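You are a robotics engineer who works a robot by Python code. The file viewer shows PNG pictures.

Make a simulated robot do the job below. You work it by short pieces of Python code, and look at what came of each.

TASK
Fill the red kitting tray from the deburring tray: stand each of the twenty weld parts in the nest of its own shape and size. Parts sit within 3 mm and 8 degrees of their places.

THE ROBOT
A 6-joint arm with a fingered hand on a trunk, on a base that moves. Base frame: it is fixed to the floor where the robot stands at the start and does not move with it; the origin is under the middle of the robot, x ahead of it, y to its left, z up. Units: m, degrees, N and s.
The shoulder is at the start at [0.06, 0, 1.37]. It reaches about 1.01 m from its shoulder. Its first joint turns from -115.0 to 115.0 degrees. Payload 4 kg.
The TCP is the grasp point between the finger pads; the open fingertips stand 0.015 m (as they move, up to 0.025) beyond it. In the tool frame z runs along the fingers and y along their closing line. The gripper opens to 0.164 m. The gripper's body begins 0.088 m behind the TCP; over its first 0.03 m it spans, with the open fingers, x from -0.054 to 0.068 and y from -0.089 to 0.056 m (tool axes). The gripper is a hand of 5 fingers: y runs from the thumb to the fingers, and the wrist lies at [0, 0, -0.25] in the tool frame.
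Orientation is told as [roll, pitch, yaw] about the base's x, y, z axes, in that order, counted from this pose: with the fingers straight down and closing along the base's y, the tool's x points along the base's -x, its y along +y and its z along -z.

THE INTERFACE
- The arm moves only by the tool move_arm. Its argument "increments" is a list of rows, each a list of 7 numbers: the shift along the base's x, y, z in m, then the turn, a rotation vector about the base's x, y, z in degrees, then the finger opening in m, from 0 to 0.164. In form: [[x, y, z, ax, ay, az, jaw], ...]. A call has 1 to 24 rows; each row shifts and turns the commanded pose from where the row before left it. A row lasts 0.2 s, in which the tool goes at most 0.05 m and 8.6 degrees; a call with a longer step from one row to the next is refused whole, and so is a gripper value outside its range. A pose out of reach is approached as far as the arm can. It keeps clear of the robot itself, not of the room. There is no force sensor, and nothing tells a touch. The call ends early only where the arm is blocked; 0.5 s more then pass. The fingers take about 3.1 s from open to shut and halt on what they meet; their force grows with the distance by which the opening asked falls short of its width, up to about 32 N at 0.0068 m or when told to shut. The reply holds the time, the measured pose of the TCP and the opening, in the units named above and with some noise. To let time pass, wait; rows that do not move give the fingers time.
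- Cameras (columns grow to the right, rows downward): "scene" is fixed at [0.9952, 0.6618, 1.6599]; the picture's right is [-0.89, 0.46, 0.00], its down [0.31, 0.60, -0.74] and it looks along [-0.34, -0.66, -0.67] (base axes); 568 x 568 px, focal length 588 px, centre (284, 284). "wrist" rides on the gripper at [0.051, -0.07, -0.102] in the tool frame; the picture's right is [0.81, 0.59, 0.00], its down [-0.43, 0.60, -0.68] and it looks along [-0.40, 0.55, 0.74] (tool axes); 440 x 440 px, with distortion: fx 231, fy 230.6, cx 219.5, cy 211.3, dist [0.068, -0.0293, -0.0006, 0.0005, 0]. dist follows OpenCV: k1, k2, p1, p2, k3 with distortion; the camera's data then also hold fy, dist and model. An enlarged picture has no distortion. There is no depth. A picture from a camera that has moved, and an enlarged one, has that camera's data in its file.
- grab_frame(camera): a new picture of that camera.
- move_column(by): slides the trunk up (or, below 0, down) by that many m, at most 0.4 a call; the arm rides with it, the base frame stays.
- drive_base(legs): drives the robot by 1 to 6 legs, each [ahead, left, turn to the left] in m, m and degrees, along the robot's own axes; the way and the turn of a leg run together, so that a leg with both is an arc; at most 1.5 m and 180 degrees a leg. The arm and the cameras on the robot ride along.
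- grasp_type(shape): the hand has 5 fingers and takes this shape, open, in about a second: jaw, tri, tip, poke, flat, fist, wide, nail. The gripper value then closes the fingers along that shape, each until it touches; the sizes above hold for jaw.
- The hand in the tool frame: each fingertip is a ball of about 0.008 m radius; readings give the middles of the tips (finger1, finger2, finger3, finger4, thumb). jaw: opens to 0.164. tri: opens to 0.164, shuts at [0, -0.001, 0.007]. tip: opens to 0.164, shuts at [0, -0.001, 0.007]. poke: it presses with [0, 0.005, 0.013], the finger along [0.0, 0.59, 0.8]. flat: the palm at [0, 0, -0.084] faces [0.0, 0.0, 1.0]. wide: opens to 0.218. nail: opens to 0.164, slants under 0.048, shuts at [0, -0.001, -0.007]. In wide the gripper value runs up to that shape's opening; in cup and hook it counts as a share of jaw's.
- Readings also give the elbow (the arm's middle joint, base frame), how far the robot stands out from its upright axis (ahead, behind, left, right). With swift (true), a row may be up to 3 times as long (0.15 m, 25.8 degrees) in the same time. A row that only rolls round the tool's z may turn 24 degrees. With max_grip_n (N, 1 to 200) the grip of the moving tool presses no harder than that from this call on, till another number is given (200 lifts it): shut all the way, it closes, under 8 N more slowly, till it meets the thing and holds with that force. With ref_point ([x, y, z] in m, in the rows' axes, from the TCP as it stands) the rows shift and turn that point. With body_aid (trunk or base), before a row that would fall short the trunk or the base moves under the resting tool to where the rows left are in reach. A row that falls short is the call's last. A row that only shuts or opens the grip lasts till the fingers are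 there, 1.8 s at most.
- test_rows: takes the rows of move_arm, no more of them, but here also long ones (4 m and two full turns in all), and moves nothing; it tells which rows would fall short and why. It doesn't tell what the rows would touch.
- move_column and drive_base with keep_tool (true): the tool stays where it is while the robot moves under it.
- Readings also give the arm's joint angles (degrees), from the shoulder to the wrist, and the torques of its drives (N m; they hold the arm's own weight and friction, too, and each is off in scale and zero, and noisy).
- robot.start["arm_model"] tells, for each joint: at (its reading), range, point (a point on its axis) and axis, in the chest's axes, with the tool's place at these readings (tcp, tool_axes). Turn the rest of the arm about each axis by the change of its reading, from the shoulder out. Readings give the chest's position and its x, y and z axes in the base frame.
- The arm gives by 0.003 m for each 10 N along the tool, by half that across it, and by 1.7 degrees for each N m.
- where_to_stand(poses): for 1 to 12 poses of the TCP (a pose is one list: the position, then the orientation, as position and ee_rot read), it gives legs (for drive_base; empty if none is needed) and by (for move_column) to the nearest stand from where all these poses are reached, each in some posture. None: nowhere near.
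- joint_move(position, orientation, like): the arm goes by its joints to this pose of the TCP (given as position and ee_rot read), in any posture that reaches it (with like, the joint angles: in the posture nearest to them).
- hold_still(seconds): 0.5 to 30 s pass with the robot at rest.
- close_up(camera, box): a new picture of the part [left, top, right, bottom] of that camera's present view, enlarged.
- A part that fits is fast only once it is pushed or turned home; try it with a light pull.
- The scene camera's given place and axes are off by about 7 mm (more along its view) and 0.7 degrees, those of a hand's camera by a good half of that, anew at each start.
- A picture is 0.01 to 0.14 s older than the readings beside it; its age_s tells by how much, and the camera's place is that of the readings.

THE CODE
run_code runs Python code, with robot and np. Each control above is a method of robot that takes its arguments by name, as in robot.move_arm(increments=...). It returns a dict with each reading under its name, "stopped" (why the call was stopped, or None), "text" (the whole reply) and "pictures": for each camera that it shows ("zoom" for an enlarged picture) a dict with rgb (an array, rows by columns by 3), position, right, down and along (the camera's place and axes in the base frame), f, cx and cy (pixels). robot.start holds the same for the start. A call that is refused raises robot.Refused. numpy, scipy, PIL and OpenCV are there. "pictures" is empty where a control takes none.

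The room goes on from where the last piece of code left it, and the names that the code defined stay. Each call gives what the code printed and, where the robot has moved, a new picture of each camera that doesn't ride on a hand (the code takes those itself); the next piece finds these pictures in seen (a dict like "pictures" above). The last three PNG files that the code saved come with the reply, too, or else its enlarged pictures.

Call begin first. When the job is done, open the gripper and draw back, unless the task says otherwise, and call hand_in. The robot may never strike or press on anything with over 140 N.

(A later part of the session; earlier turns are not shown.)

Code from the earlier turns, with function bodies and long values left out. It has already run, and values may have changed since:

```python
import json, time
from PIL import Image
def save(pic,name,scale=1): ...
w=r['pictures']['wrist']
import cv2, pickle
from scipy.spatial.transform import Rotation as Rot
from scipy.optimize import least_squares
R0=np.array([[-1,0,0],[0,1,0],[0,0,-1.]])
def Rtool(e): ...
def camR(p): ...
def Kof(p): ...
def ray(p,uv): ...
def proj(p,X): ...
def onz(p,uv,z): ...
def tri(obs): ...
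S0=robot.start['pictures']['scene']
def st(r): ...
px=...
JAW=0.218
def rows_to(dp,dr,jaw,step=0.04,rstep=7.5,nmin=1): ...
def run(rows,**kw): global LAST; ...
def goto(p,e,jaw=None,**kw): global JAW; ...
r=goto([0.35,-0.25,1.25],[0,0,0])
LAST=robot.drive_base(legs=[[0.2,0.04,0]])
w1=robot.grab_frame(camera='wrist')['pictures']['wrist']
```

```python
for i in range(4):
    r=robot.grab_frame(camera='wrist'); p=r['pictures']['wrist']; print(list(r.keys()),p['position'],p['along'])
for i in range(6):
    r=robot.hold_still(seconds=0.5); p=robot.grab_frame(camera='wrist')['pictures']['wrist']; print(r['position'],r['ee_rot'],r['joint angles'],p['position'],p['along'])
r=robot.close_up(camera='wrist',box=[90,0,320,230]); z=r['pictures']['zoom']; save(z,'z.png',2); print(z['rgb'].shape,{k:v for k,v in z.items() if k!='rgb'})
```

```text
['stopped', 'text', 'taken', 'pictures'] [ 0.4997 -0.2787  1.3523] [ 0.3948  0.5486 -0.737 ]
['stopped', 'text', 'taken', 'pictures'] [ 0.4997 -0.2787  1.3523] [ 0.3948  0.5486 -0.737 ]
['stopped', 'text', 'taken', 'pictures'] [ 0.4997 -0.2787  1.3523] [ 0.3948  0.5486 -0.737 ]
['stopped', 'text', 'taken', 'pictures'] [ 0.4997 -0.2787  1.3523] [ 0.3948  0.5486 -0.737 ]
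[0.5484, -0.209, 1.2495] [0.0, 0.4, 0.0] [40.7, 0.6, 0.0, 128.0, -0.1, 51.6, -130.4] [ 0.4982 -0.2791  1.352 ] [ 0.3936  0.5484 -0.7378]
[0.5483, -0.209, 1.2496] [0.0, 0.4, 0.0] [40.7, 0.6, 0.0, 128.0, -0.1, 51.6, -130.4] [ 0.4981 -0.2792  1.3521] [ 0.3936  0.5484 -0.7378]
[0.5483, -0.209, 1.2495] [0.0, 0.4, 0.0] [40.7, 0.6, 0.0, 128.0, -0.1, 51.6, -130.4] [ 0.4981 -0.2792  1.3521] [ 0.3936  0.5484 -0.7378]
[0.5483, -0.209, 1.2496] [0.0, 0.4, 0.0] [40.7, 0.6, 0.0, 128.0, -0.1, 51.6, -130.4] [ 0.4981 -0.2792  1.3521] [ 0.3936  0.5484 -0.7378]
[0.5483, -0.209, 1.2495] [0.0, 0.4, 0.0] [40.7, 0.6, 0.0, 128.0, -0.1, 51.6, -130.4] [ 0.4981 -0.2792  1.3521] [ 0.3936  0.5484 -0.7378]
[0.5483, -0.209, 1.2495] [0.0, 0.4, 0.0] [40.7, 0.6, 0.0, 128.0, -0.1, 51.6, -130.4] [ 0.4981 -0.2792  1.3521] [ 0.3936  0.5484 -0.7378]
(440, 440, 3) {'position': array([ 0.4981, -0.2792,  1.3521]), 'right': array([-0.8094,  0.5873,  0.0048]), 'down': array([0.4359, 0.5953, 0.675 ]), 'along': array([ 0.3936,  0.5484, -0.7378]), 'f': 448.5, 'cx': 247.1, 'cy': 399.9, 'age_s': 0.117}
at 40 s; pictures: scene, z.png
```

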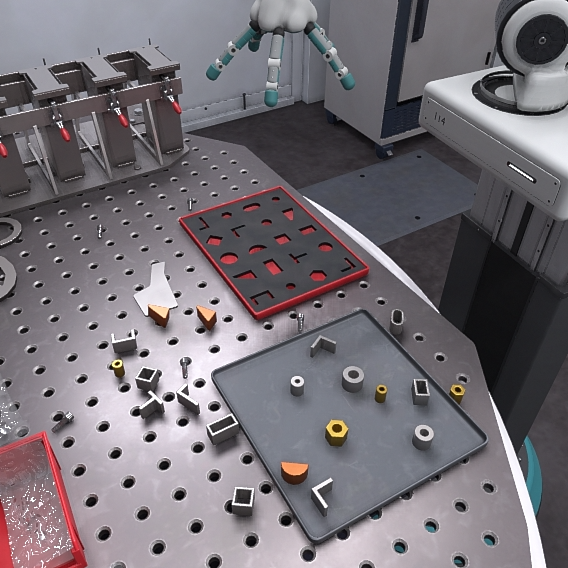

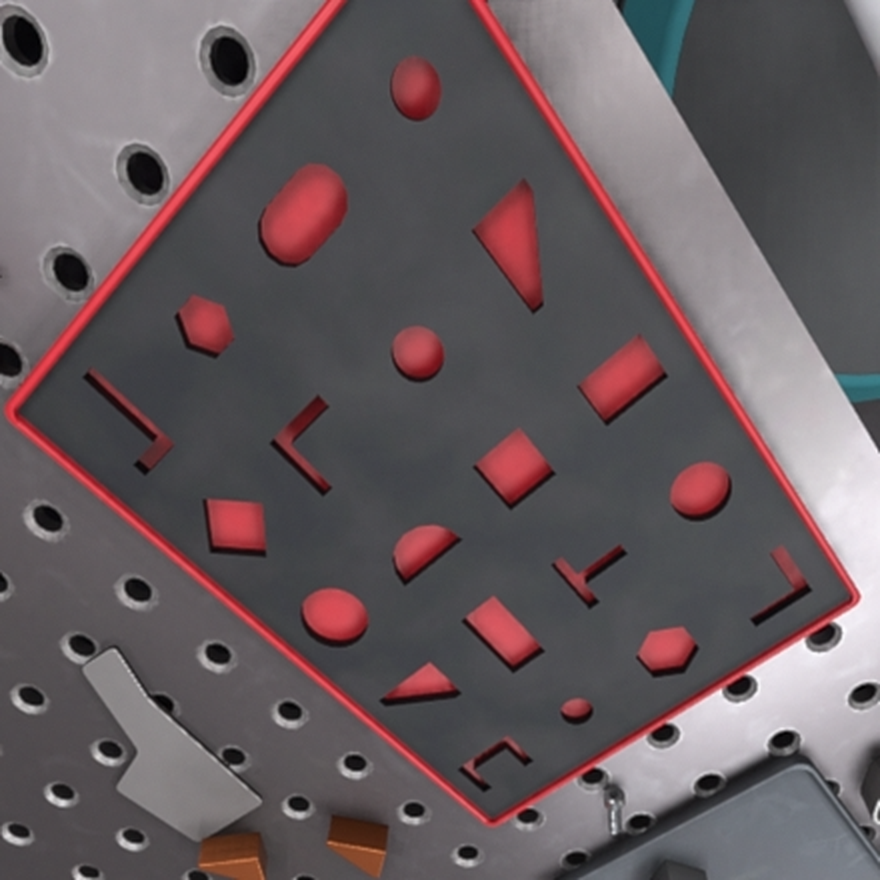

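```python
def curyaw():
    j=LAST['joint angles']; y0=-90-j[0]-j[6]
    R=Rtool(LAST['ee_rot'])@R0.T
    y=np.degrees(np.arctan2(R[1,0]-R[0,1],R[0,0]+R[1,1]))
    return y+360*np.round((y0-y)/360)
def gov(p,yaw,jaw=None,step=0.04,rstep=8.0,**kw):
    # go to a vertical pose with explicit yaw
    global JAW
    if jaw is not None: JAW=jaw
    y=curyaw()
    tilt=Rot.from_matrix(Rtool([0,0,y])@Rtool(LAST['ee_rot']).T).as_rotvec(degrees=True)
    rows=[]
    if np.linalg.norm(tilt)>0.05: rows+=rows_to([0,0,0],tilt,JAW)
    rows+=rows_to(np.array(p)-np.array(LAST['position']),[0,0,yaw-y],JAW,step=step,rstep=rstep)
    return run(rows,**kw)
def settle(s=0.5):
    global LAST
    LAST=robot.hold_still(seconds=s); return LAST
TILES=[[60,0,220,160],[220,0,380,160],[80,140,240,300],[200,140,360,300]]
VIEWS=[]
def capture(tiles=TILES):
    settle()
    v={'read':{k:x for k,x in LAST.items() if k not in('pictures','text')},'raw':robot.grab_frame(camera='wrist')['pictures']['wrist']}
    v['tiles']=[robot.close_up(camera='wrist',box=b)['pictures']['zoom'] for b in tiles]
    VIEWS.append(v); return v
def look_from(c,yaw,h,back=0.11):
    # TCP such that the camera stands 'back' behind point c
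    R=Rtool([0,0,yaw]); cam=R@np.array([0.051,-0.07,-0.102]); d=-cam[:2]/np.linalg.norm(cam[:2])
    return [*(np.array(c)-d*back-cam[:2]),h]
t0=time.time()
for c,yaw,h in [((0.61,-0.14),0,1.14),((0.61,-0.14),-60,1.12),((0.61,-0.14),-140,1.12),((0.61,-0.14),-220,1.12),((0.85,0.05),-220,1.10),((0.87,0.05),-130,1.10),((0.88,0.08),-40,1.10),((0.88,0.08),50,1.10),((0.75,0.27),50,1.12),((0.70,0.27),-40,1.12),((0.68,0.25),-130,1.12),((0.62,0.22),-200,1.12)]:
    p=look_from(c,yaw,h); r=gov(p,yaw); v=capture(); print(np.round(p,3),yaw,v['read']['position'],v['read']['ee_rot'],v['read']['joint angles'],v['read']['chest position'])
    if r['stopped']: break
print(time.time()-t0)
def mosaic(ims,name,cols=4,scale=1):
    ims=[np.asarray(i) for i in ims]; h,w_=ims[0].shape[:2]; rows=(len(ims)+cols-1)//cols
    M=np.zeros((rows*h,cols*w_,3),np.uint8)
    for i,im in enumerate(ims): M[i//cols*h:i//cols*h+im.shape[0],i%cols*w_:i%cols*w_+im.shape[1]]=im[:h,:w_]
    im=Image.fromarray(M)
    if scale!=1: im=im.resize((int(im.width*scale),int(im.height*scale)),Image.LANCZOS)
    im.save(name)
mosaic([v['raw']['rgb'] for v in VIEWS],'m.png')
```

```text
[ 0.596 -0.159  1.14 ] 0 [0.5953, -0.1604, 1.1398] [-0.2, -0.1, 0.1] [31.0, 15.0, 0.0, 130.3, -0.1, 34.4, -120.7] [0.1993, 0.0397, 1.3699]
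[ 0.587 -0.138  1.12 ] -60 [0.587, -0.1368, 1.1204] [-0.1, 0.1, -59.8] [28.6, 15.8, 0.0, 133.7, -0.1, 30.6, -58.5] [0.1993, 0.0398, 1.3699]
[ 0.608 -0.117  1.12 ] -140 [0.6074, -0.117, 1.12] [0.3, -0.3, -140.2] [24.2, 16.6, 0.0, 132.2, -0.7, 30.9, 26.8] [0.1994, 0.0399, 1.3699]
[ 0.633 -0.134  1.12 ] -220 [0.6319, -0.1339, 1.1199] [-0.2, 0.3, 139.9] [25.2, 20.0, 0.0, 126.9, 0.1, 32.8, 105.0] [0.1996, 0.0398, 1.3699]
[0.873 0.056 1.1  ] -220 [0.8705, 0.0578, 1.0992] [0.1, -0.2, 139.9] [-1.3, 46.0, 0.0, 84.9, 0.2, 49.2, 131.4] [0.2006, 0.0412, 1.3693]
[0.864 0.073 1.1  ] -130 [0.8654, 0.0698, 1.1008] [0.3, -0.1, -129.9] [-2.7, 45.0, 0.0, 86.6, -0.3, 48.1, 43.0] [0.2005, 0.0413, 1.3693]
[0.857 0.074 1.1  ] -40 [0.8575, 0.0746, 1.1011] [-0.3, 0.3, -40.0] [-3.1, 44.4, 0.0, 87.9, 0.1, 48.0, -46.8] [0.2005, 0.0413, 1.3693]
[0.886 0.057 1.1  ] 50 [0.8873, 0.0571, 1.0995] [0.5, 0.0, 49.8] [-1.3, 48.2, 0.0, 81.1, 0.5, 50.8, -138.7] [0.2014, 0.0425, 1.3691]
[0.756 0.247 1.12 ] 50 [0.7528, 0.247, 1.1189] [-0.4, -0.1, 50.3] [-22.5, 34.1, 0.0, 103.1, -0.4, 42.4, -117.3] [0.2001, 0.0425, 1.3686]
[0.677 0.264 1.12 ] -40 [0.6786, 0.266, 1.1194] [-0.2, 0.0, -40.0] [-27.8, 27.2, 0.0, 114.8, 0.0, 38.0, -22.0] [0.1998, 0.0425, 1.3686]
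[0.674 0.273 1.12 ] -130 [0.674, 0.2732, 1.122] [0.4, -0.3, -130.1] [-29.1, 26.9, 0.0, 115.0, -0.6, 38.2, 69.7] [0.1997, 0.0425, 1.3686]
[0.639 0.233 1.12 ] -200 [0.6393, 0.2323, 1.1202] [-0.1, 0.2, 160.0] [-26.4, 21.4, 0.0, 124.5, 0.1, 33.7, 136.6] [0.1994, 0.0423, 1.3698]
86.53634428977966
at 78 s; pictures: scene, m.png
```

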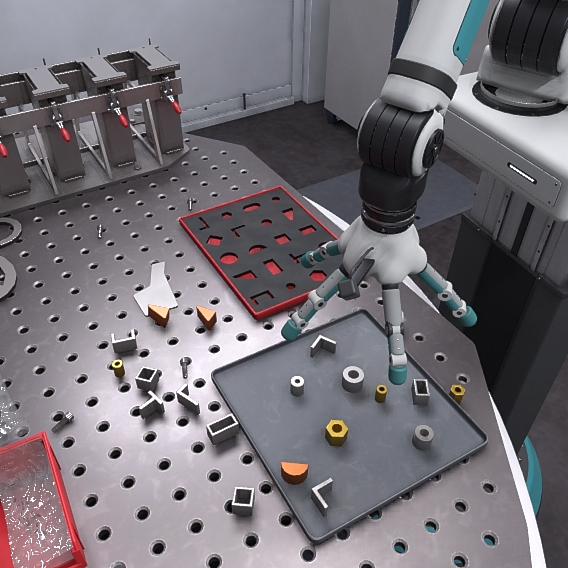

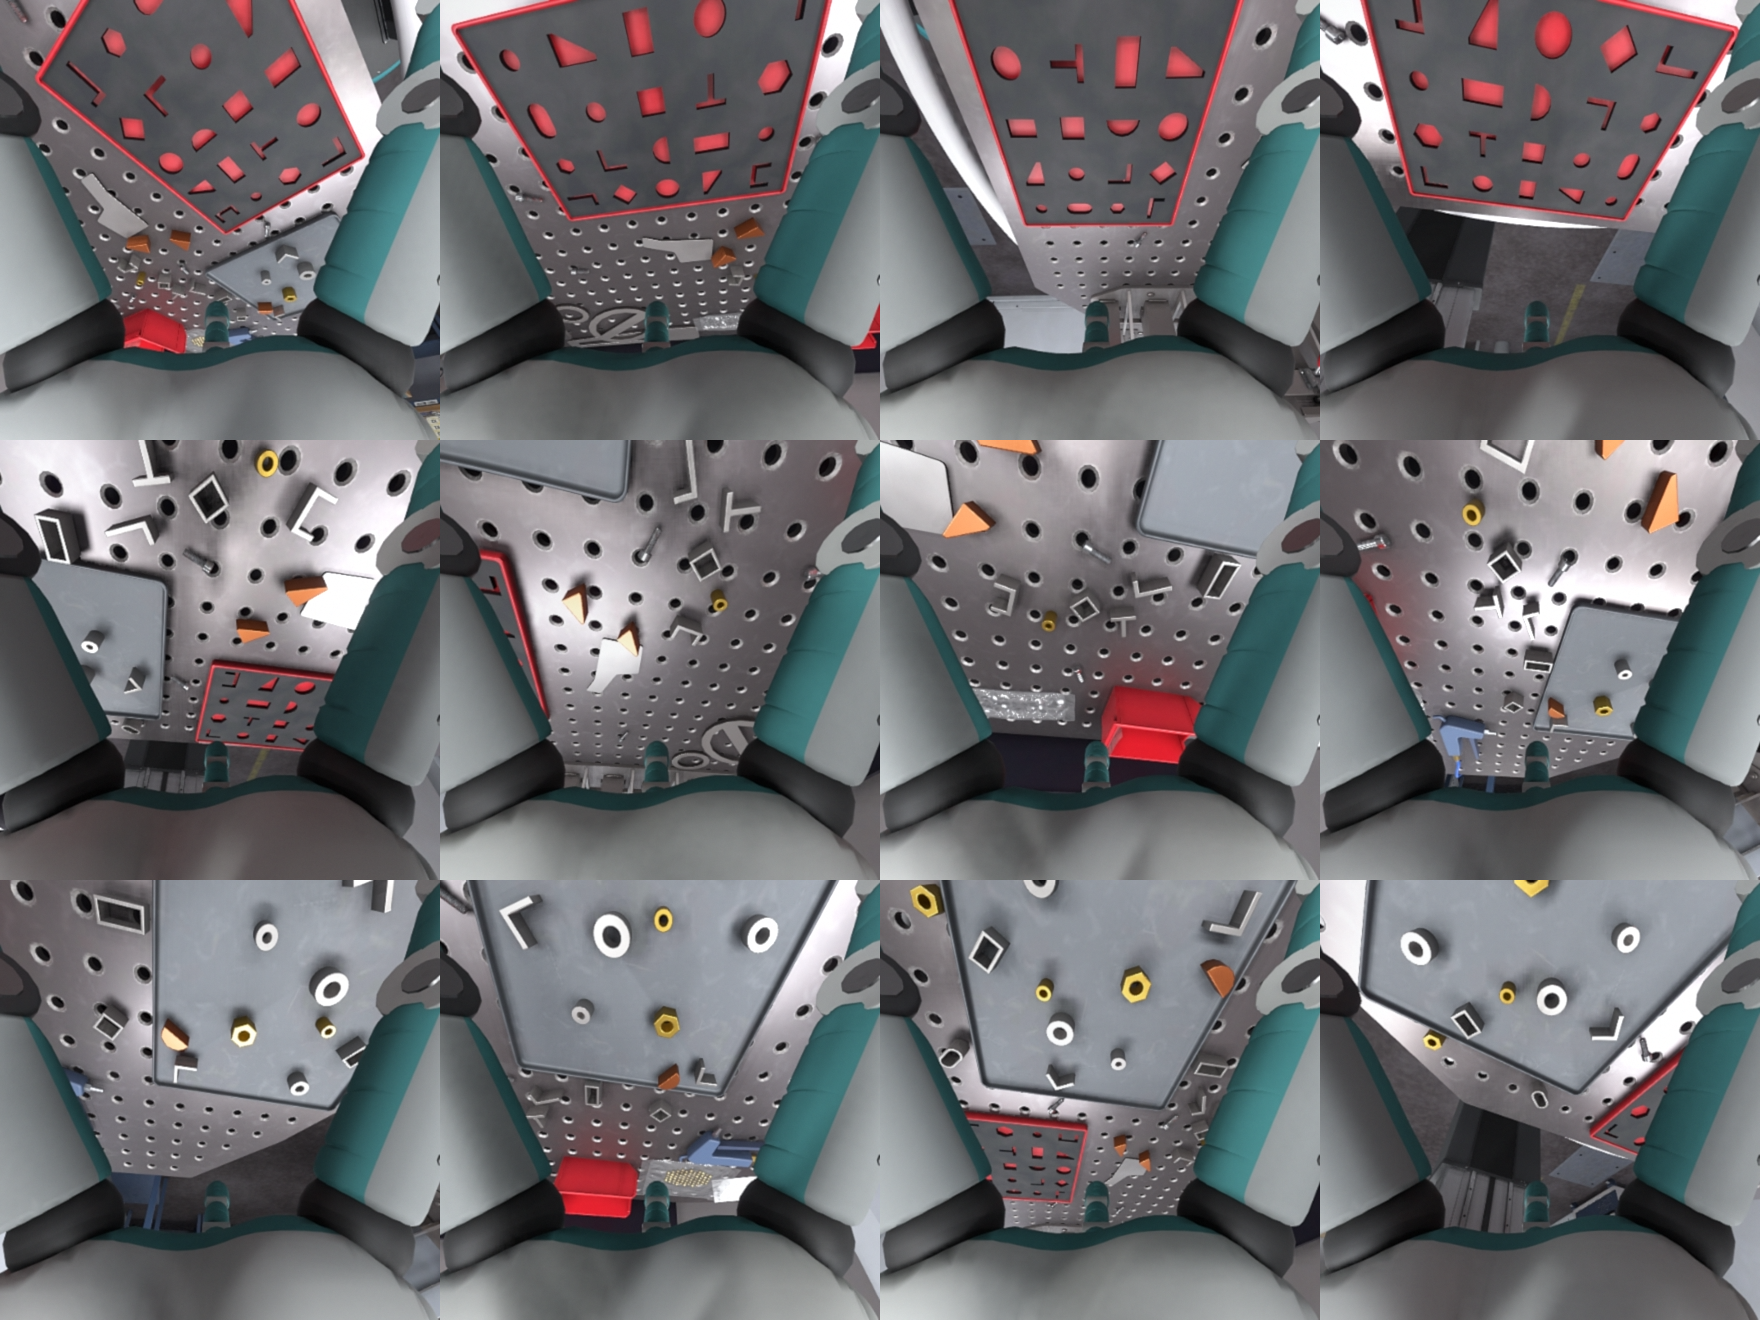

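```python
for c,yaw,h,bk in [((0.53,0.22),-220,1.10,0.07),((0.55,0.16),-130,1.10,0.06),((0.80,0.32),-130,1.08,0.06),((0.82,0.31),-40,1.08,0.06),((0.84,0.26),-220,1.08,0.06),((0.87,-0.02),-150,1.08,0.06),((0.85,-0.03),-50,1.08,0.06),((0.61,-0.05),40,1.12,0.06),((0.60,-0.22),-130,1.10,0.05)]:
    p=look_from(c,yaw,h,bk); r=gov(p,yaw); v=capture(); print(np.round(p,3),yaw,v['read']['position'],v['read']['ee_rot'],v['read']['joint angles'],v['read']['chest position'])
    if r['stopped']: break
mosaic([v['raw']['rgb'] for v in VIEWS[12:]],'m.png',3)
gov([0.55,-0.25,1.27],-100); settle()
STILES=[]
for b in [[170,170,290,290],[260,170,380,290],[200,230,320,350],[100,270,220,390],[100,350,220,470],[190,390,310,510],[260,310,380,430],[360,290,480,410],[330,370,450,490],[220,440,340,560],[360,440,480,560],[80,170,200,290]]:
    STILES.append(robot.close_up(camera='scene',box=b)['pictures']['zoom'])
pickle.dump((VIEWS,STILES,S0),open('views.pkl','wb'))
```

```text
[0.514 0.216 1.1  ] -220 [0.5137, 0.2168, 1.0993] [0.0, 0.3, 140.1] [-34.2, 12.4, 0.0, 144.4, -0.4, 23.0, 164.6] [0.1988, 0.0423, 1.3698]
[0.556 0.134 1.1  ] -130 [0.5568, 0.1336, 1.102] [0.0, -0.3, -130.1] [-17.0, 12.4, 0.0, 143.8, -0.1, 24.0, 57.4] [0.199, 0.0419, 1.3698]
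[0.806 0.294 1.08 ] -130 [0.8101, 0.2952, 1.0773] [-0.2, -0.3, -130.1] [-24.5, 47.3, 0.0, 86.2, 0.0, 46.6, 64.9] [0.2005, 0.0432, 1.3691]
[0.846 0.316 1.08 ] -40 [0.8439, 0.3158, 1.0807] [0.3, 0.2, -39.8] [-24.7, 52.4, 0.0, 76.1, 0.5, 51.3, -25.5] [0.2006, 0.0432, 1.3691]
[0.814 0.254 1.08 ] -220 [0.8136, 0.2531, 1.0803] [-0.1, 0.2, 140.1] [-20.8, 45.2, 0.0, 89.8, -0.1, 44.6, 150.9] [0.2006, 0.0419, 1.37]
[ 0.867 -0.046  1.08 ] -150 [0.8661, -0.0493, 1.0805] [0.2, 0.0, -150.2] [8.6, 48.0, 0.0, 84.6, 0.0, 47.3, 51.8] [0.2001, 0.0404, 1.37]
[ 0.877 -0.028  1.08 ] -50 [0.8765, -0.0254, 1.0812] [-0.5, 0.1, -50.0] [6.3, 49.3, 0.0, 82.1, -0.3, 48.9, -45.9] [0.2001, 0.0405, 1.37]
[ 0.608 -0.023  1.12 ] 40 [0.6086, -0.023, 1.1204] [0.3, -0.3, 40.1] [10.8, 13.9, 0.0, 136.4, 0.8, 29.7, -141.5] [0.1993, 0.041, 1.37]
[ 0.609 -0.256  1.1  ] -130 [0.608, -0.2578, 1.0986] [-0.3, -0.1, -130.0] [40.5, 28.2, 0.0, 117.7, -0.1, 34.4, -0.3] [0.1989, 0.0405, 1.3685]
at 114 s; pictures: scene, m.png
```

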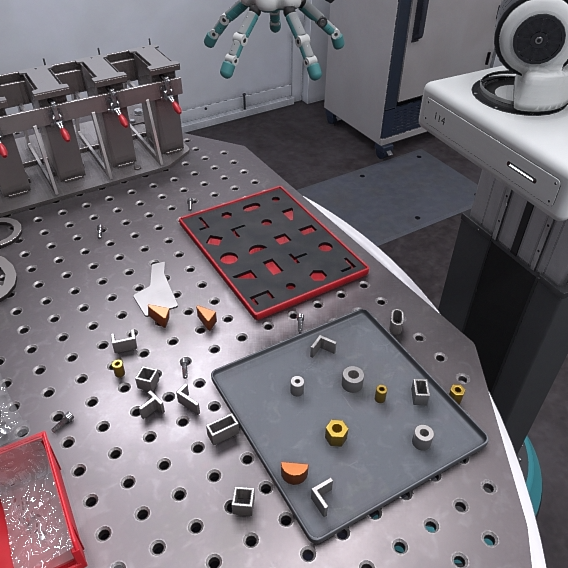

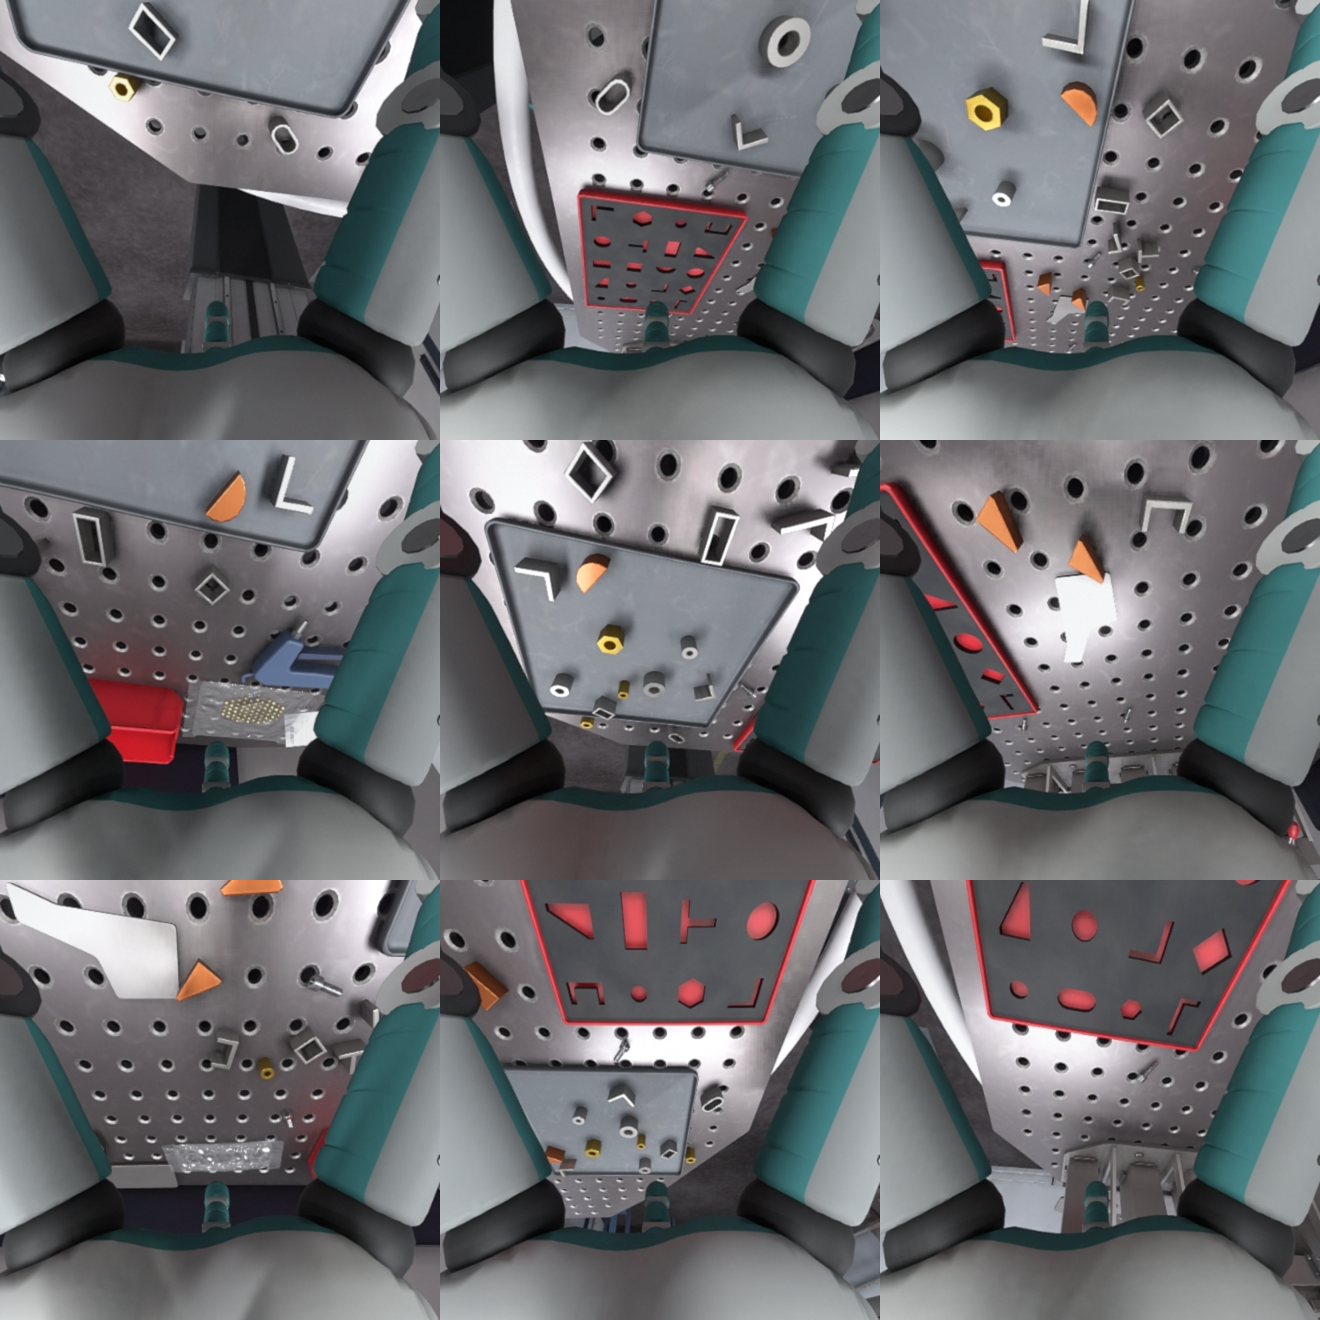

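```python
def rectify(pics,z,x0,x1,y0,y1,res,mask=False):
    # picture: x to the right, y up
    xs=np.arange(x0,x1,res)+res/2; ys=np.arange(y1,y0,-res)-res/2
    X,Y=np.meshgrid(xs,ys); P=np.stack([X,Y,np.full_like(X,z)],-1).reshape(-1,3)
    out=np.zeros(X.shape+(3,),np.uint8); best=np.zeros(X.shape)
    for p in pics:
        with np.errstate(all='ignore'): uv=proj(p,P).reshape(X.shape+(2,)).astype(np.float32)
        H,W=p['rgb'].shape[:2]
        dep=((P-p['position'])@camR(p)[:,2]).reshape(X.shape)
        m=np.minimum(np.minimum(uv[...,0],W-1-uv[...,0]),np.minimum(uv[...,1],H-1-uv[...,1]))
        m[~(dep>0.01)]=-1
        im=cv2.remap(np.ascontiguousarray(p['rgb']).astype(np.uint8),uv[...,0]-PO,uv[...,1]-PO,cv2.INTER_CUBIC)
        s=m>best; out[s]=im[s]; best[s]=m[s]
    return (out,best>0) if mask else out
PO=0.0
mosaic([rectify(VIEWS[i]['tiles'],0.957,0.46,0.76,-0.33,0.05,0.0005) for i in [0,1,2,3]]+[rectify(STILES,0.957,0.46,0.76,-0.33,0.05,0.0005),rectify(VIEWS[19]['tiles'],0.957,0.46,0.76,-0.33,0.05,0.0005)],'m.png',3)
Image.fromarray(rectify(STILES+[S0],0.945,0.4,1.2,-0.55,0.5,0.001)).save('s.png')
```

```text
at 114 s; pictures: m.png, s.png
```

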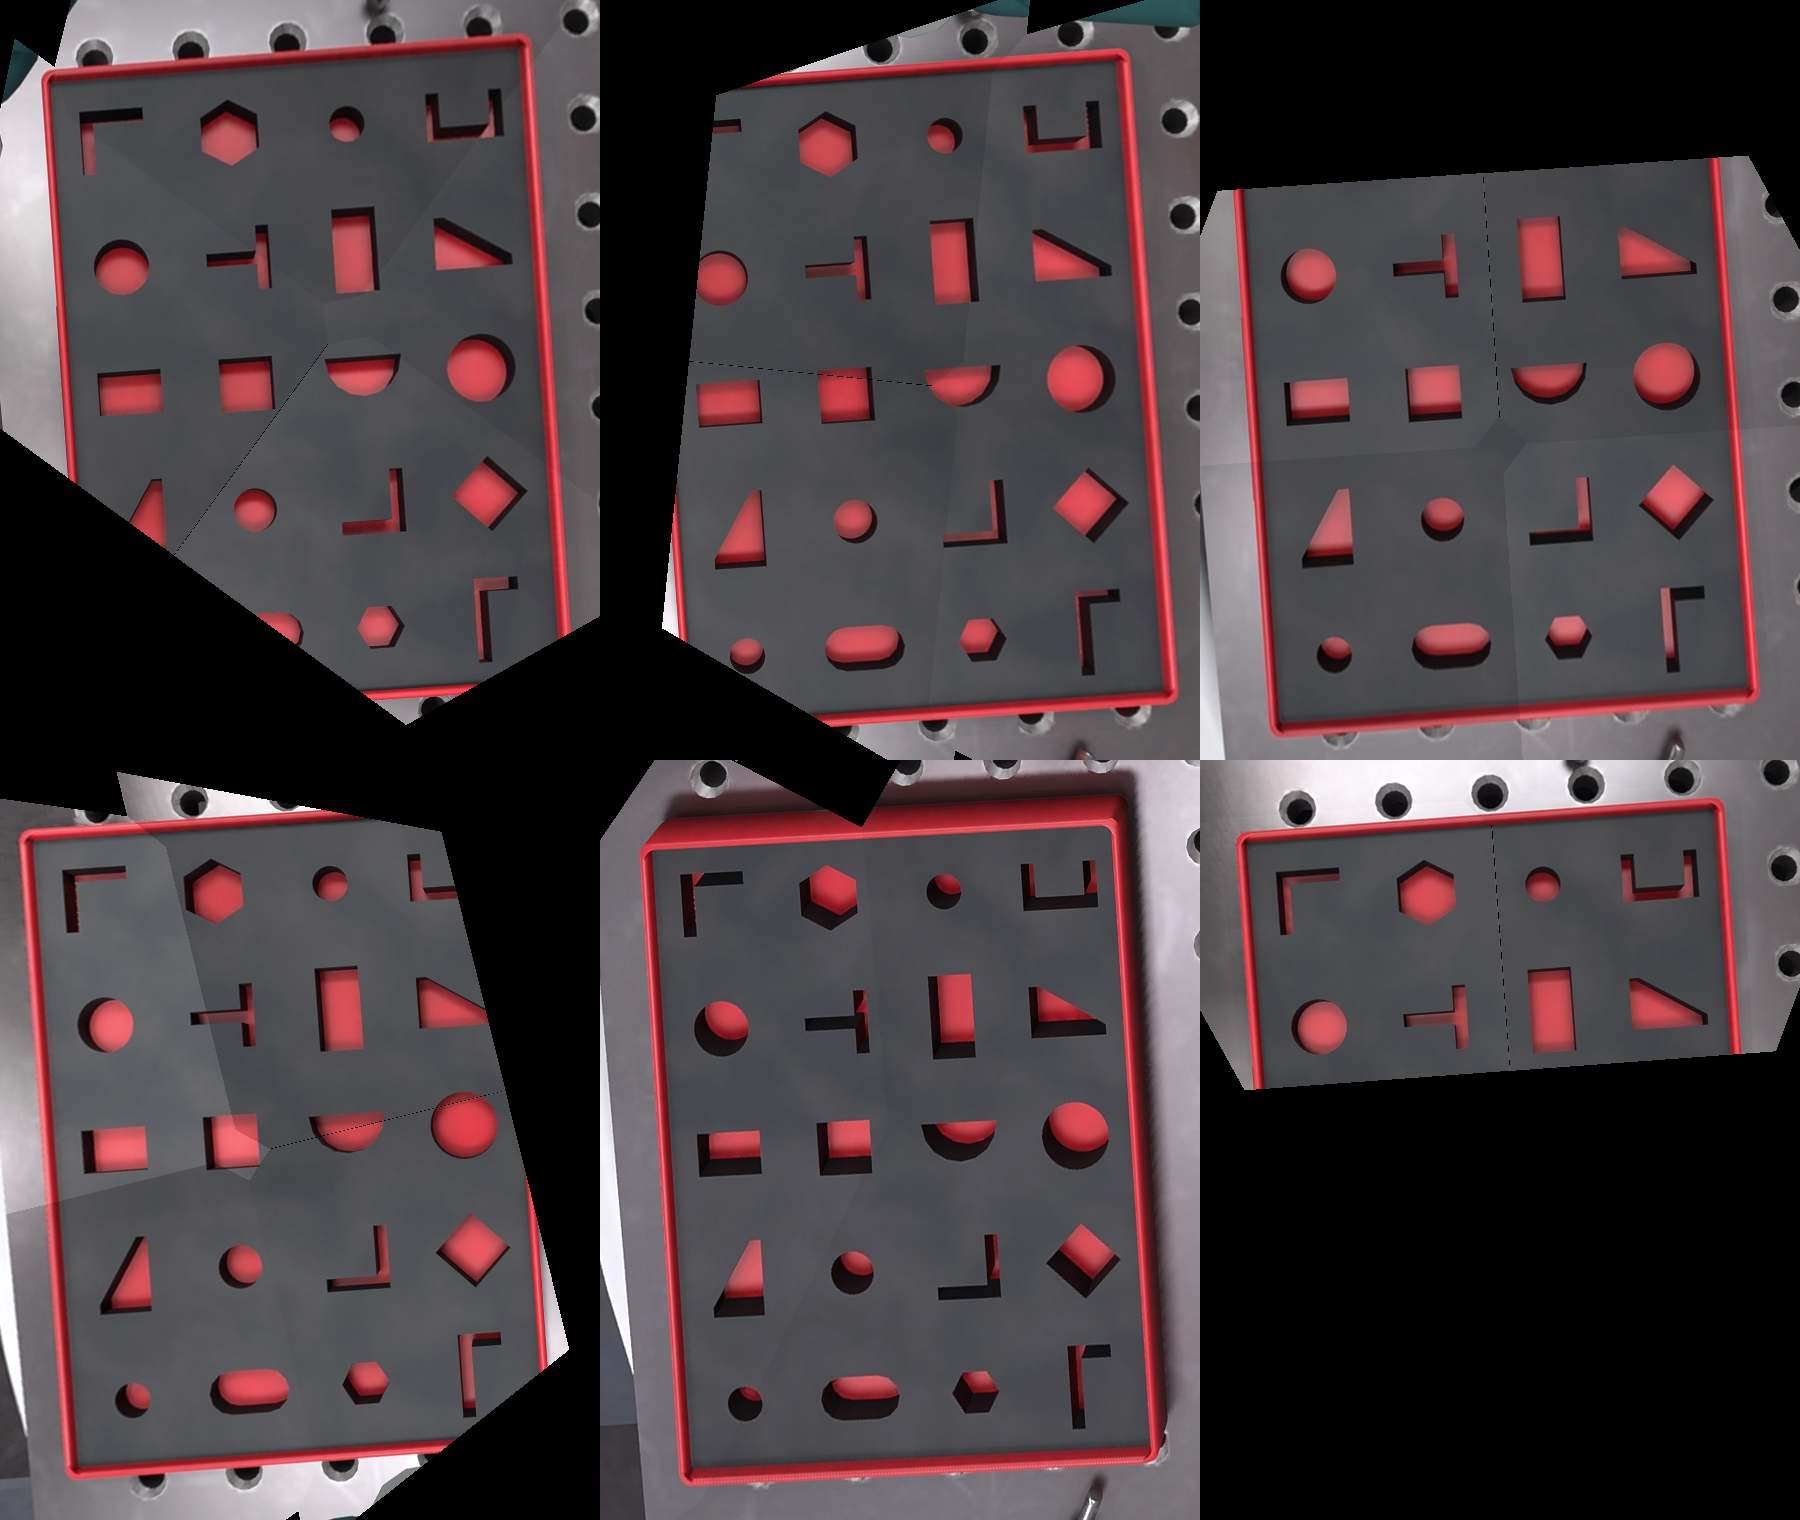

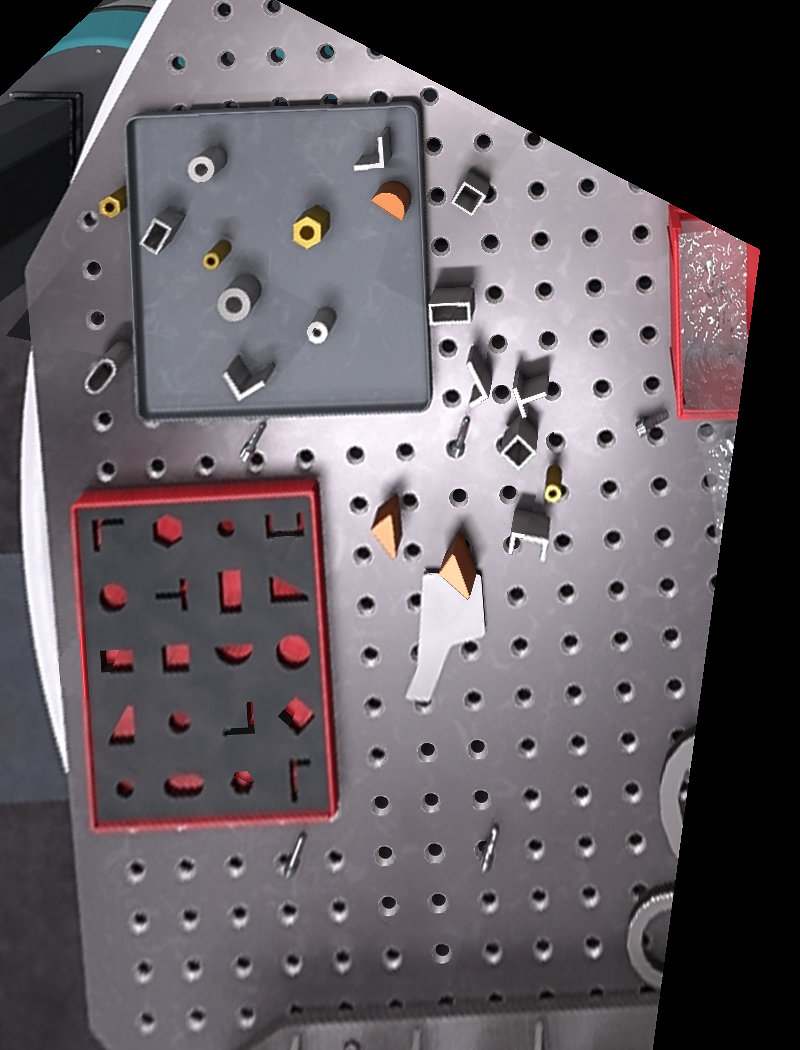

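```python
from scipy import ndimage as ndi
# nests rough centres from view 3 rectification (px of 0.5mm, origin 0.46,0.05)
NESTPX={'nL1':(95,895),'nHexBig':(214,892),'nCircA':(330,884),'nChan':(447,876),'nCircMed':(106,1025),'nT':(228,1016),'nRectBig':(339,1008),'nTriA':(450,1002),
'nRectSmall':(114,1149),'nSqA':(232,1141),'nHalf':(347,1132),'nCircBig':(464,1125),'nTriB':(130,1276),'nCircSmall':(241,1266),'nL2':(362,1260),'nSqB':(473,1251),'nCircB':(132,1399),'nOval':(250,1391),'nHexSmall':(365,1382),'nLuneq':(478,1372)}
NEST0={k:np.array([0.46+v[0]*0.0005+0.004,0.05-(v[1]-760)*0.0005]) for k,v in NESTPX.items()}
FM=np.zeros((440,440),np.uint8)
cv2.fillPoly(FM,[np.array([(2,2),(410,2),(410,60),(375,115),(375,135),(340,200),(312,290),(120,290),(85,215),(45,125),(35,85),(2,62)])],1)
def visible(v,X):
    if 'raw' not in v or v.get('scene'): return True
    p=v['raw']; 
    if (np.array(X)-p['position'])@camR(p)[:,2]<0.02: return False
    c=(np.array(X)-p['position'])@camR(p)
    if np.hypot(c[0],c[1])/c[2]>1.5: return False
    uv=proj(p,X)[0]
    return 0<=uv[0]<440 and 0<=uv[1]<440 and FM[int(uv[1]),int(uv[0])]>0
def best_tile(tiles,P,margin=3):
    b=None;bm=margin
    for t in tiles:
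        if np.min((P-t['position'])@camR(t)[:,2])<0.02: continue
        uv=proj(t,P); H,W=t['rgb'].shape[:2]
        m=min(uv[:,0].min(),uv[:,1].min(),W-1-uv[:,0].max(),H-1-uv[:,1].max())
        if m>bm: b=t;bm=m
    return b
SV={'scene':True,'tiles':STILES,'raw':S0}
ALLV=VIEWS+[SV]
OBS=[]; dbg=[]
for vi,v in enumerate(ALLV):
    for k,c in NEST0.items():
        z=0.957;h=0.03
        box=np.array([[c[0]+a*h,c[1]+b*h,z] for a in(-1,1) for b in (-1,1)])
        if not all(visible(v,q) for q in box): continue
        if ray_el:=((v['raw']['position'][2]-z)/np.linalg.norm(v['raw']['position']-[*c,z]))<0.5: continue
        im,m=rectify(v['tiles'],z,c[0]-h,c[0]+h,c[1]-h,c[1]+h,0.00025,True)
        if not m.all(): continue
        f=im.astype(float); med=np.median(f.reshape(-1,3),0)
        mk=((f[...,0]-f[...,1])>(med[0]-med[1]+18))|(f[...,1]<0.68*med[1])
        mk=ndi.binary_fill_holes(ndi.binary_closing(mk,iterations=2))
        lab,n=ndi.label(mk); bb=None
        for l in range(1,n+1):
            ys,xs=np.nonzero(lab==l)
            if len(xs)<1500 or xs.min()<3 or ys.min()<3 or xs.max()>mk.shape[1]-4 or ys.max()>mk.shape[0]-4: continue
            if bb is None or len(xs)>bb[0]: bb=(len(xs),xs.mean(),ys.mean())
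        if bb is None: continue
        X=np.array([c[0]-h+(bb[1]+.5)*0.00025,c[1]+h-(bb[2]+.5)*0.00025,z])
        d=(X-v['raw']['position'])@camR(v['raw'])
        OBS.append((vi,k,d[:2]/d[2],X,bb[0]))
print(len(OBS))
HO=[]
for vi,v in enumerate(ALLV):
    z=0.943;res=0.0005
    im,m=rectify(v['tiles'],z,0.45,1.1,-0.5,0.5,res,True)
    g=im.astype(float).max(2); bg=cv2.medianBlur(im.max(2),61).astype(float)
    mk=(g<0.42*bg)&m&(bg>60)
    mk=ndi.binary_opening(mk,iterations=2); lab,n=ndi.label(mk)
    for l,sl in enumerate(ndi.find_objects(lab),1):
        ys,xs=np.nonzero(lab[sl]==l); ys=ys+sl[0].start; xs=xs+sl[1].start
        if not 300<len(xs)<800: continue
        ev=np.linalg.eigvalsh(np.cov(xs,ys))
        if ev[1]/ev[0]>1.6 or len(xs)<0.95*4*np.pi*np.sqrt(ev[0]*ev[1]): continue
        X=np.array([0.45+(xs.mean()+.5)*res,0.5-(ys.mean()+.5)*res,z])
        if not visible(v,X): continue
        if (v['raw']['position'][2]-z)/np.linalg.norm(v['raw']['position']-X)<0.6: continue
        d=(X-v['raw']['position'])@camR(v['raw'])
        HO.append([vi,None,d[:2]/d[2],X,len(xs)])
from scipy.cluster.hierarchy import fcluster,linkage
cl=fcluster(linkage(np.array([o[3][:2] for o in HO]),'average'),0.016,'distance')
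for o,c in zip(HO,cl):
    if (cl==c).sum()>=2: OBS.append((o[0],f'h{c}',o[2],o[3],o[4]))
print(len(HO),len(OBS),np.bincount([o[0] for o in OBS]))
```

```text
94
392 451 [23 24 21 13 27 31 33 29 12 12 14  8  2 17 17 16  8 27 32 16 10 59]
at 114 s; pictures: none, as the robot has not moved
```

```python
from scipy.sparse import lil_matrix
names=sorted({o[1] for o in OBS}); ni={k:i for i,k in enumerate(names)}
P0=np.array([np.mean([o[3][:2] for o in OBS if o[1]==k],0) for k in names])
NV=len(VIEWS)
Rc=np.array([camR(v['raw']) for v in ALLV]); Pc=np.array([v['raw']['position'] for v in ALLV])
TCP=np.array([v['read']['position'] for v in VIEWS])
ov=np.array([o[0] for o in OBS]); op=np.array([ni[o[1]] for o in OBS]); ouv=np.array([o[2] for o in OBS]); ish=np.array([o[1][0]=='h' for o in OBS])
def cams(x):
    mt=x[:3];mr=x[3:6];stt=x[6:9];sr=x[9:12];pv=x[14:14+6*NV].reshape(NV,6)
    R=Rc[:NV]@Rot.from_rotvec(mr).as_matrix(); P=Pc[:NV]+Rc[:NV]@mt
    dR=Rot.from_rotvec(pv[:,3:]).as_matrix()
    P=TCP+np.einsum('nij,nj->ni',dR,P-TCP)+pv[:,:3]; R=dR@R
    return np.concatenate([R,[Rc[NV]@Rot.from_rotvec(sr).as_matrix()]]),np.concatenate([P,[Pc[NV]+stt]])
def res(x,raw=False):
    R,P=cams(x); pts=x[14+6*NV:].reshape(-1,2)
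    X=np.c_[pts[op],np.where(ish,x[13],x[12])]
    d=np.einsum('nij,nj->ni',R[ov],np.c_[ouv,np.ones(len(ouv))]); t=(X[:,2]-P[ov,2])/d[:,2]
    e=(P[ov]+d*t[:,None]-X)[:,:2]
    if raw: return e
    e=e/np.where(ish,0.0006,0.0002)[:,None]
    pv=x[14:14+6*NV].reshape(NV,6)
    return np.r_[e.ravel(),(pv[:,:3]/0.001).ravel(),(pv[:,3:]/np.radians(0.15)).ravel(),x[:3]/0.005,x[3:6]/0.01,x[6:9]/0.008,x[9:12]/0.015]
x0=np.r_[np.zeros(12),0.957,0.943,np.zeros(6*NV),P0.ravel()]
t0=time.time(); sol=least_squares(res,x0,loss='soft_l1',x_scale=0.001,max_nfev=40); x=sol.x; print(time.time()-t0,sol.cost)
np.set_printoptions(suppress=True,precision=4,linewidth=200)
print('mount',x[:3]*1000,np.degrees(x[3:6]),'scene',x[6:9]*1000,np.degrees(x[9:12]),'z',x[12:14])
pv=x[14:14+6*NV].reshape(NV,6)
e=res(x,True)*1000
for i in range(NV): print(i,np.round(pv[i,:3]*1000,2),np.round(np.degrees(pv[i,3:]),2),VIEWS[i]['read']['position'],VIEWS[i]['read']['ee_rot'],np.round(np.sqrt(np.mean(e[ov==i]**2)),2))
print(np.sqrt(np.mean(e[ish]**2)),np.sqrt(np.mean(e[~ish]**2)),np.sqrt(np.mean(e[ov==NV]**2)))
XBA=x.copy()
```

```text
4.610235214233398 95.28185595713634
mount [ 1.7932  0.4537 -1.1718] [0.3622 0.2326 0.0308] scene [-2.4252  1.798  -2.5967] [ 0.2642  0.0388 -0.7573] z [0.9596 0.9453]
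0 [ 0.31 -0.45  0.12] [-0.07  0.04  0.1 ] [0.5953, -0.1604, 1.1398] [-0.2, -0.1, 0.1] 0.12
1 [-1.04  0.64 -0.45] [ 0.06 -0.02 -0.02] [0.587, -0.1368, 1.1204] [-0.1, 0.1, -59.8] 0.13
2 [-0.29 -0.25  0.55] [ 0.05  0.   -0.06] [0.6074, -0.117, 1.12] [0.3, -0.3, -140.2] 0.06
3 [ 0.4  -0.33  1.51] [-0.04  0.01  0.01] [0.6319, -0.1339, 1.1199] [-0.2, 0.3, 139.9] 0.06
4 [-0.17  0.08  0.19] [0.04 0.01 0.05] [0.8705, 0.0578, 1.0992] [0.1, -0.2, 139.9] 0.17
5 [-0.45 -0.23  0.58] [ 0.03  0.06 -0.  ] [0.8654, 0.0698, 1.1008] [0.3, -0.1, -129.9] 0.09
6 [-0.35 -0.86  0.26] [-0.    0.05 -0.04] [0.8575, 0.0746, 1.1011] [-0.3, 0.3, -40.0] 0.15
7 [ 0.04  0.41 -0.05] [-0.04  0.01 -0.05] [0.8873, 0.0571, 1.0995] [0.5, 0.0, 49.8] 0.09
8 [ 0.22 -0.39 -0.09] [ 0.11 -0.07  0.05] [0.7528, 0.247, 1.1189] [-0.4, -0.1, 50.3] 1.24
9 [ 0.51 -0.3  -1.15] [-0.1   0.01 -0.02] [0.6786, 0.266, 1.1194] [-0.2, 0.0, -40.0] 0.51
10 [0.55 0.57 0.71] [-0.04  0.04  0.1 ] [0.674, 0.2732, 1.122] [0.4, -0.3, -130.1] 0.18
11 [-0.74  0.97  0.37] [-0.03 -0.03 -0.15] [0.6393, 0.2323, 1.1202] [-0.1, 0.2, 160.0] 1.92
12 [-1.51 -0.77 -1.19] [0.02 0.05 0.14] [0.5137, 0.2168, 1.0993] [0.0, 0.3, 140.1] 2.37
13 [ 1.06  1.35 -1.01] [ 0.02 -0.08  0.01] [0.5568, 0.1336, 1.102] [0.0, -0.3, -130.1] 0.43
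14 [-0.05  0.07  0.  ] [ 0.02 -0.05 -0.15] [0.8101, 0.2952, 1.0773] [-0.2, -0.3, -130.1] 0.23
15 [ 0.07 -0.75 -0.73] [-0.05 -0.    0.03] [0.8439, 0.3158, 1.0807] [0.3, 0.2, -39.8] 0.09
16 [-0.33 -0.3  -0.47] [-0.02  0.02  0.03] [0.8136, 0.2531, 1.0803] [-0.1, 0.2, 140.1] 0.13
17 [ 0.21 -0.1   0.48] [ 0.02 -0.04 -0.02] [0.8661, -0.0493, 1.0805] [0.2, 0.0, -150.2] 0.16
18 [ 0.92  0.29 -0.06] [-0.   -0.04  0.01] [0.8765, -0.0254, 1.0812] [-0.5, 0.1, -50.0] 0.12
19 [-0.25  0.18  0.4 ] [ 0.04  0.02 -0.1 ] [0.6086, -0.023, 1.1204] [0.3, -0.3, 40.1] 0.16
20 [ 0.47  0.63 -0.23] [-0.02 -0.04  0.06] [0.608, -0.2578, 1.0986] [-0.3, -0.1, -130.0] 0.07
0.44692528802790604 0.10138068501166357 0.1149033496015369
at 114 s; pictures: none, as the robot has not moved
```

```python
def withpose(p,R,P):
    q=dict(p); q['right'],q['down'],q['along']=R[:,0].copy(),R[:,1].copy(),R[:,2].copy(); q['position']=np.array(P); return q
Rb,Pb=cams(XBA)
CV=[]
for i,v in enumerate(ALLV):
    c=dict(v); c['raw']=withpose(v['raw'],Rb[i],Pb[i]); c['tiles']=[withpose(t,Rb[i],Pb[i]) for t in v['tiles']]; CV.append(c)
# pixel-centre convention test
a=robot.close_up(camera='scene',box=[130,130,430,430])['pictures']['zoom']; b=robot.close_up(camera='scene',box=[220,210,320,310])['pictures']['zoom']
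for PO in [0,0.5]:
    ia=rectify([a],0.957,0.56,0.68,-0.16,-0.04,0.0003).mean(2); ib=rectify([b],0.957,0.56,0.68,-0.16,-0.04,0.0003).mean(2)
    print('scene',PO,cv2.phaseCorrelate(ia,ib,cv2.createHanningWindow(ia.shape[::-1],cv2.CV_64F)))
a=robot.close_up(camera='wrist',box=[80,0,360,280])['pictures']['zoom']; b=robot.close_up(camera='wrist',box=[200,20,300,120])['pictures']['zoom']; c=robot.grab_frame(camera='wrist')['pictures']['wrist']
X=onz(b,[(220,220)],0.957)[0]
for PO in [0,0.5]:
    ims=[rectify([q],0.957,X[0]-.05,X[0]+.05,X[1]-.05,X[1]+.05,0.0003).mean(2) for q in (a,b,c)]
    wn=cv2.createHanningWindow(ims[0].shape[::-1],cv2.CV_64F)
    print('wrist',PO,cv2.phaseCorrelate(ims[0],ims[1],wn),cv2.phaseCorrelate(ims[2],ims[1],wn))
PO=0
SC=CV[-1]['raw']
PART0={k:onz(SC,np.array(v)/2,0.977)[0] for k,v in px.items()}
def views_for(X,h=0.02,n=5,minel=0.6):
    out=[]
    for i,v in enumerate(CV):
        box=np.array([[X[0]+a*h,X[1]+b*h,X[2]] for a in(-1,1) for b in (-1,1)])
        if not all(visible(v,q) for q in box): continue
        el=(v['raw']['position'][2]-X[2])/np.linalg.norm(v['raw']['position']-X)
        if el<minel: continue
        if not rectify(v['tiles'],X[2],X[0]-h,X[0]+h,X[1]-h,X[1]+h,0.002,True)[1].all(): continue
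        out.append((el if not v.get('scene') else 2,i))
    return [i for _,i in sorted(out,reverse=True)[:n]]
def label(im,t):
    im=np.ascontiguousarray(im); cv2.putText(im,t,(3,14),cv2.FONT_HERSHEY_SIMPLEX,0.5,(0,255,0),1,cv2.LINE_AA); return im
for part,nm in [(list(PART0)[:10],'a.png'),(list(PART0)[10:],'b.png')]:
    ims=[]
    for k in part:
        X=PART0[k]; vs=views_for(X,n=4); 
        for j in range(4):
            ims.append(label(rectify(CV[vs[j]]['tiles'],0.977,X[0]-.03,X[0]+.03,X[1]-.03,X[1]+.03,0.00025)[:240,:240],f'{k} {vs[j]}') if j<len(vs) else np.zeros((240,240,3),np.uint8))
    mosaic(ims,nm,8)
```

```text
scene 0 ((-0.20775525137869977, -2.07061499278106), 0.7400469410046734)
scene 0.5 ((-0.0709513149479335, -0.05208130180488979), 0.7514019369086041)
wrist 0 ((0.284035269415881, -0.005946373944709649), 1.0314889747861182) ((2.007301862107795, -0.08527805966059532), 0.6649383279900539)
wrist 0.5 ((-1.4869442234402186, 0.08971202533359701), 0.9659363699579091) ((-0.920288838954491, 0.004871911822675656), 0.6574632896356656)
at 114 s; pictures: a.png, b.png
```

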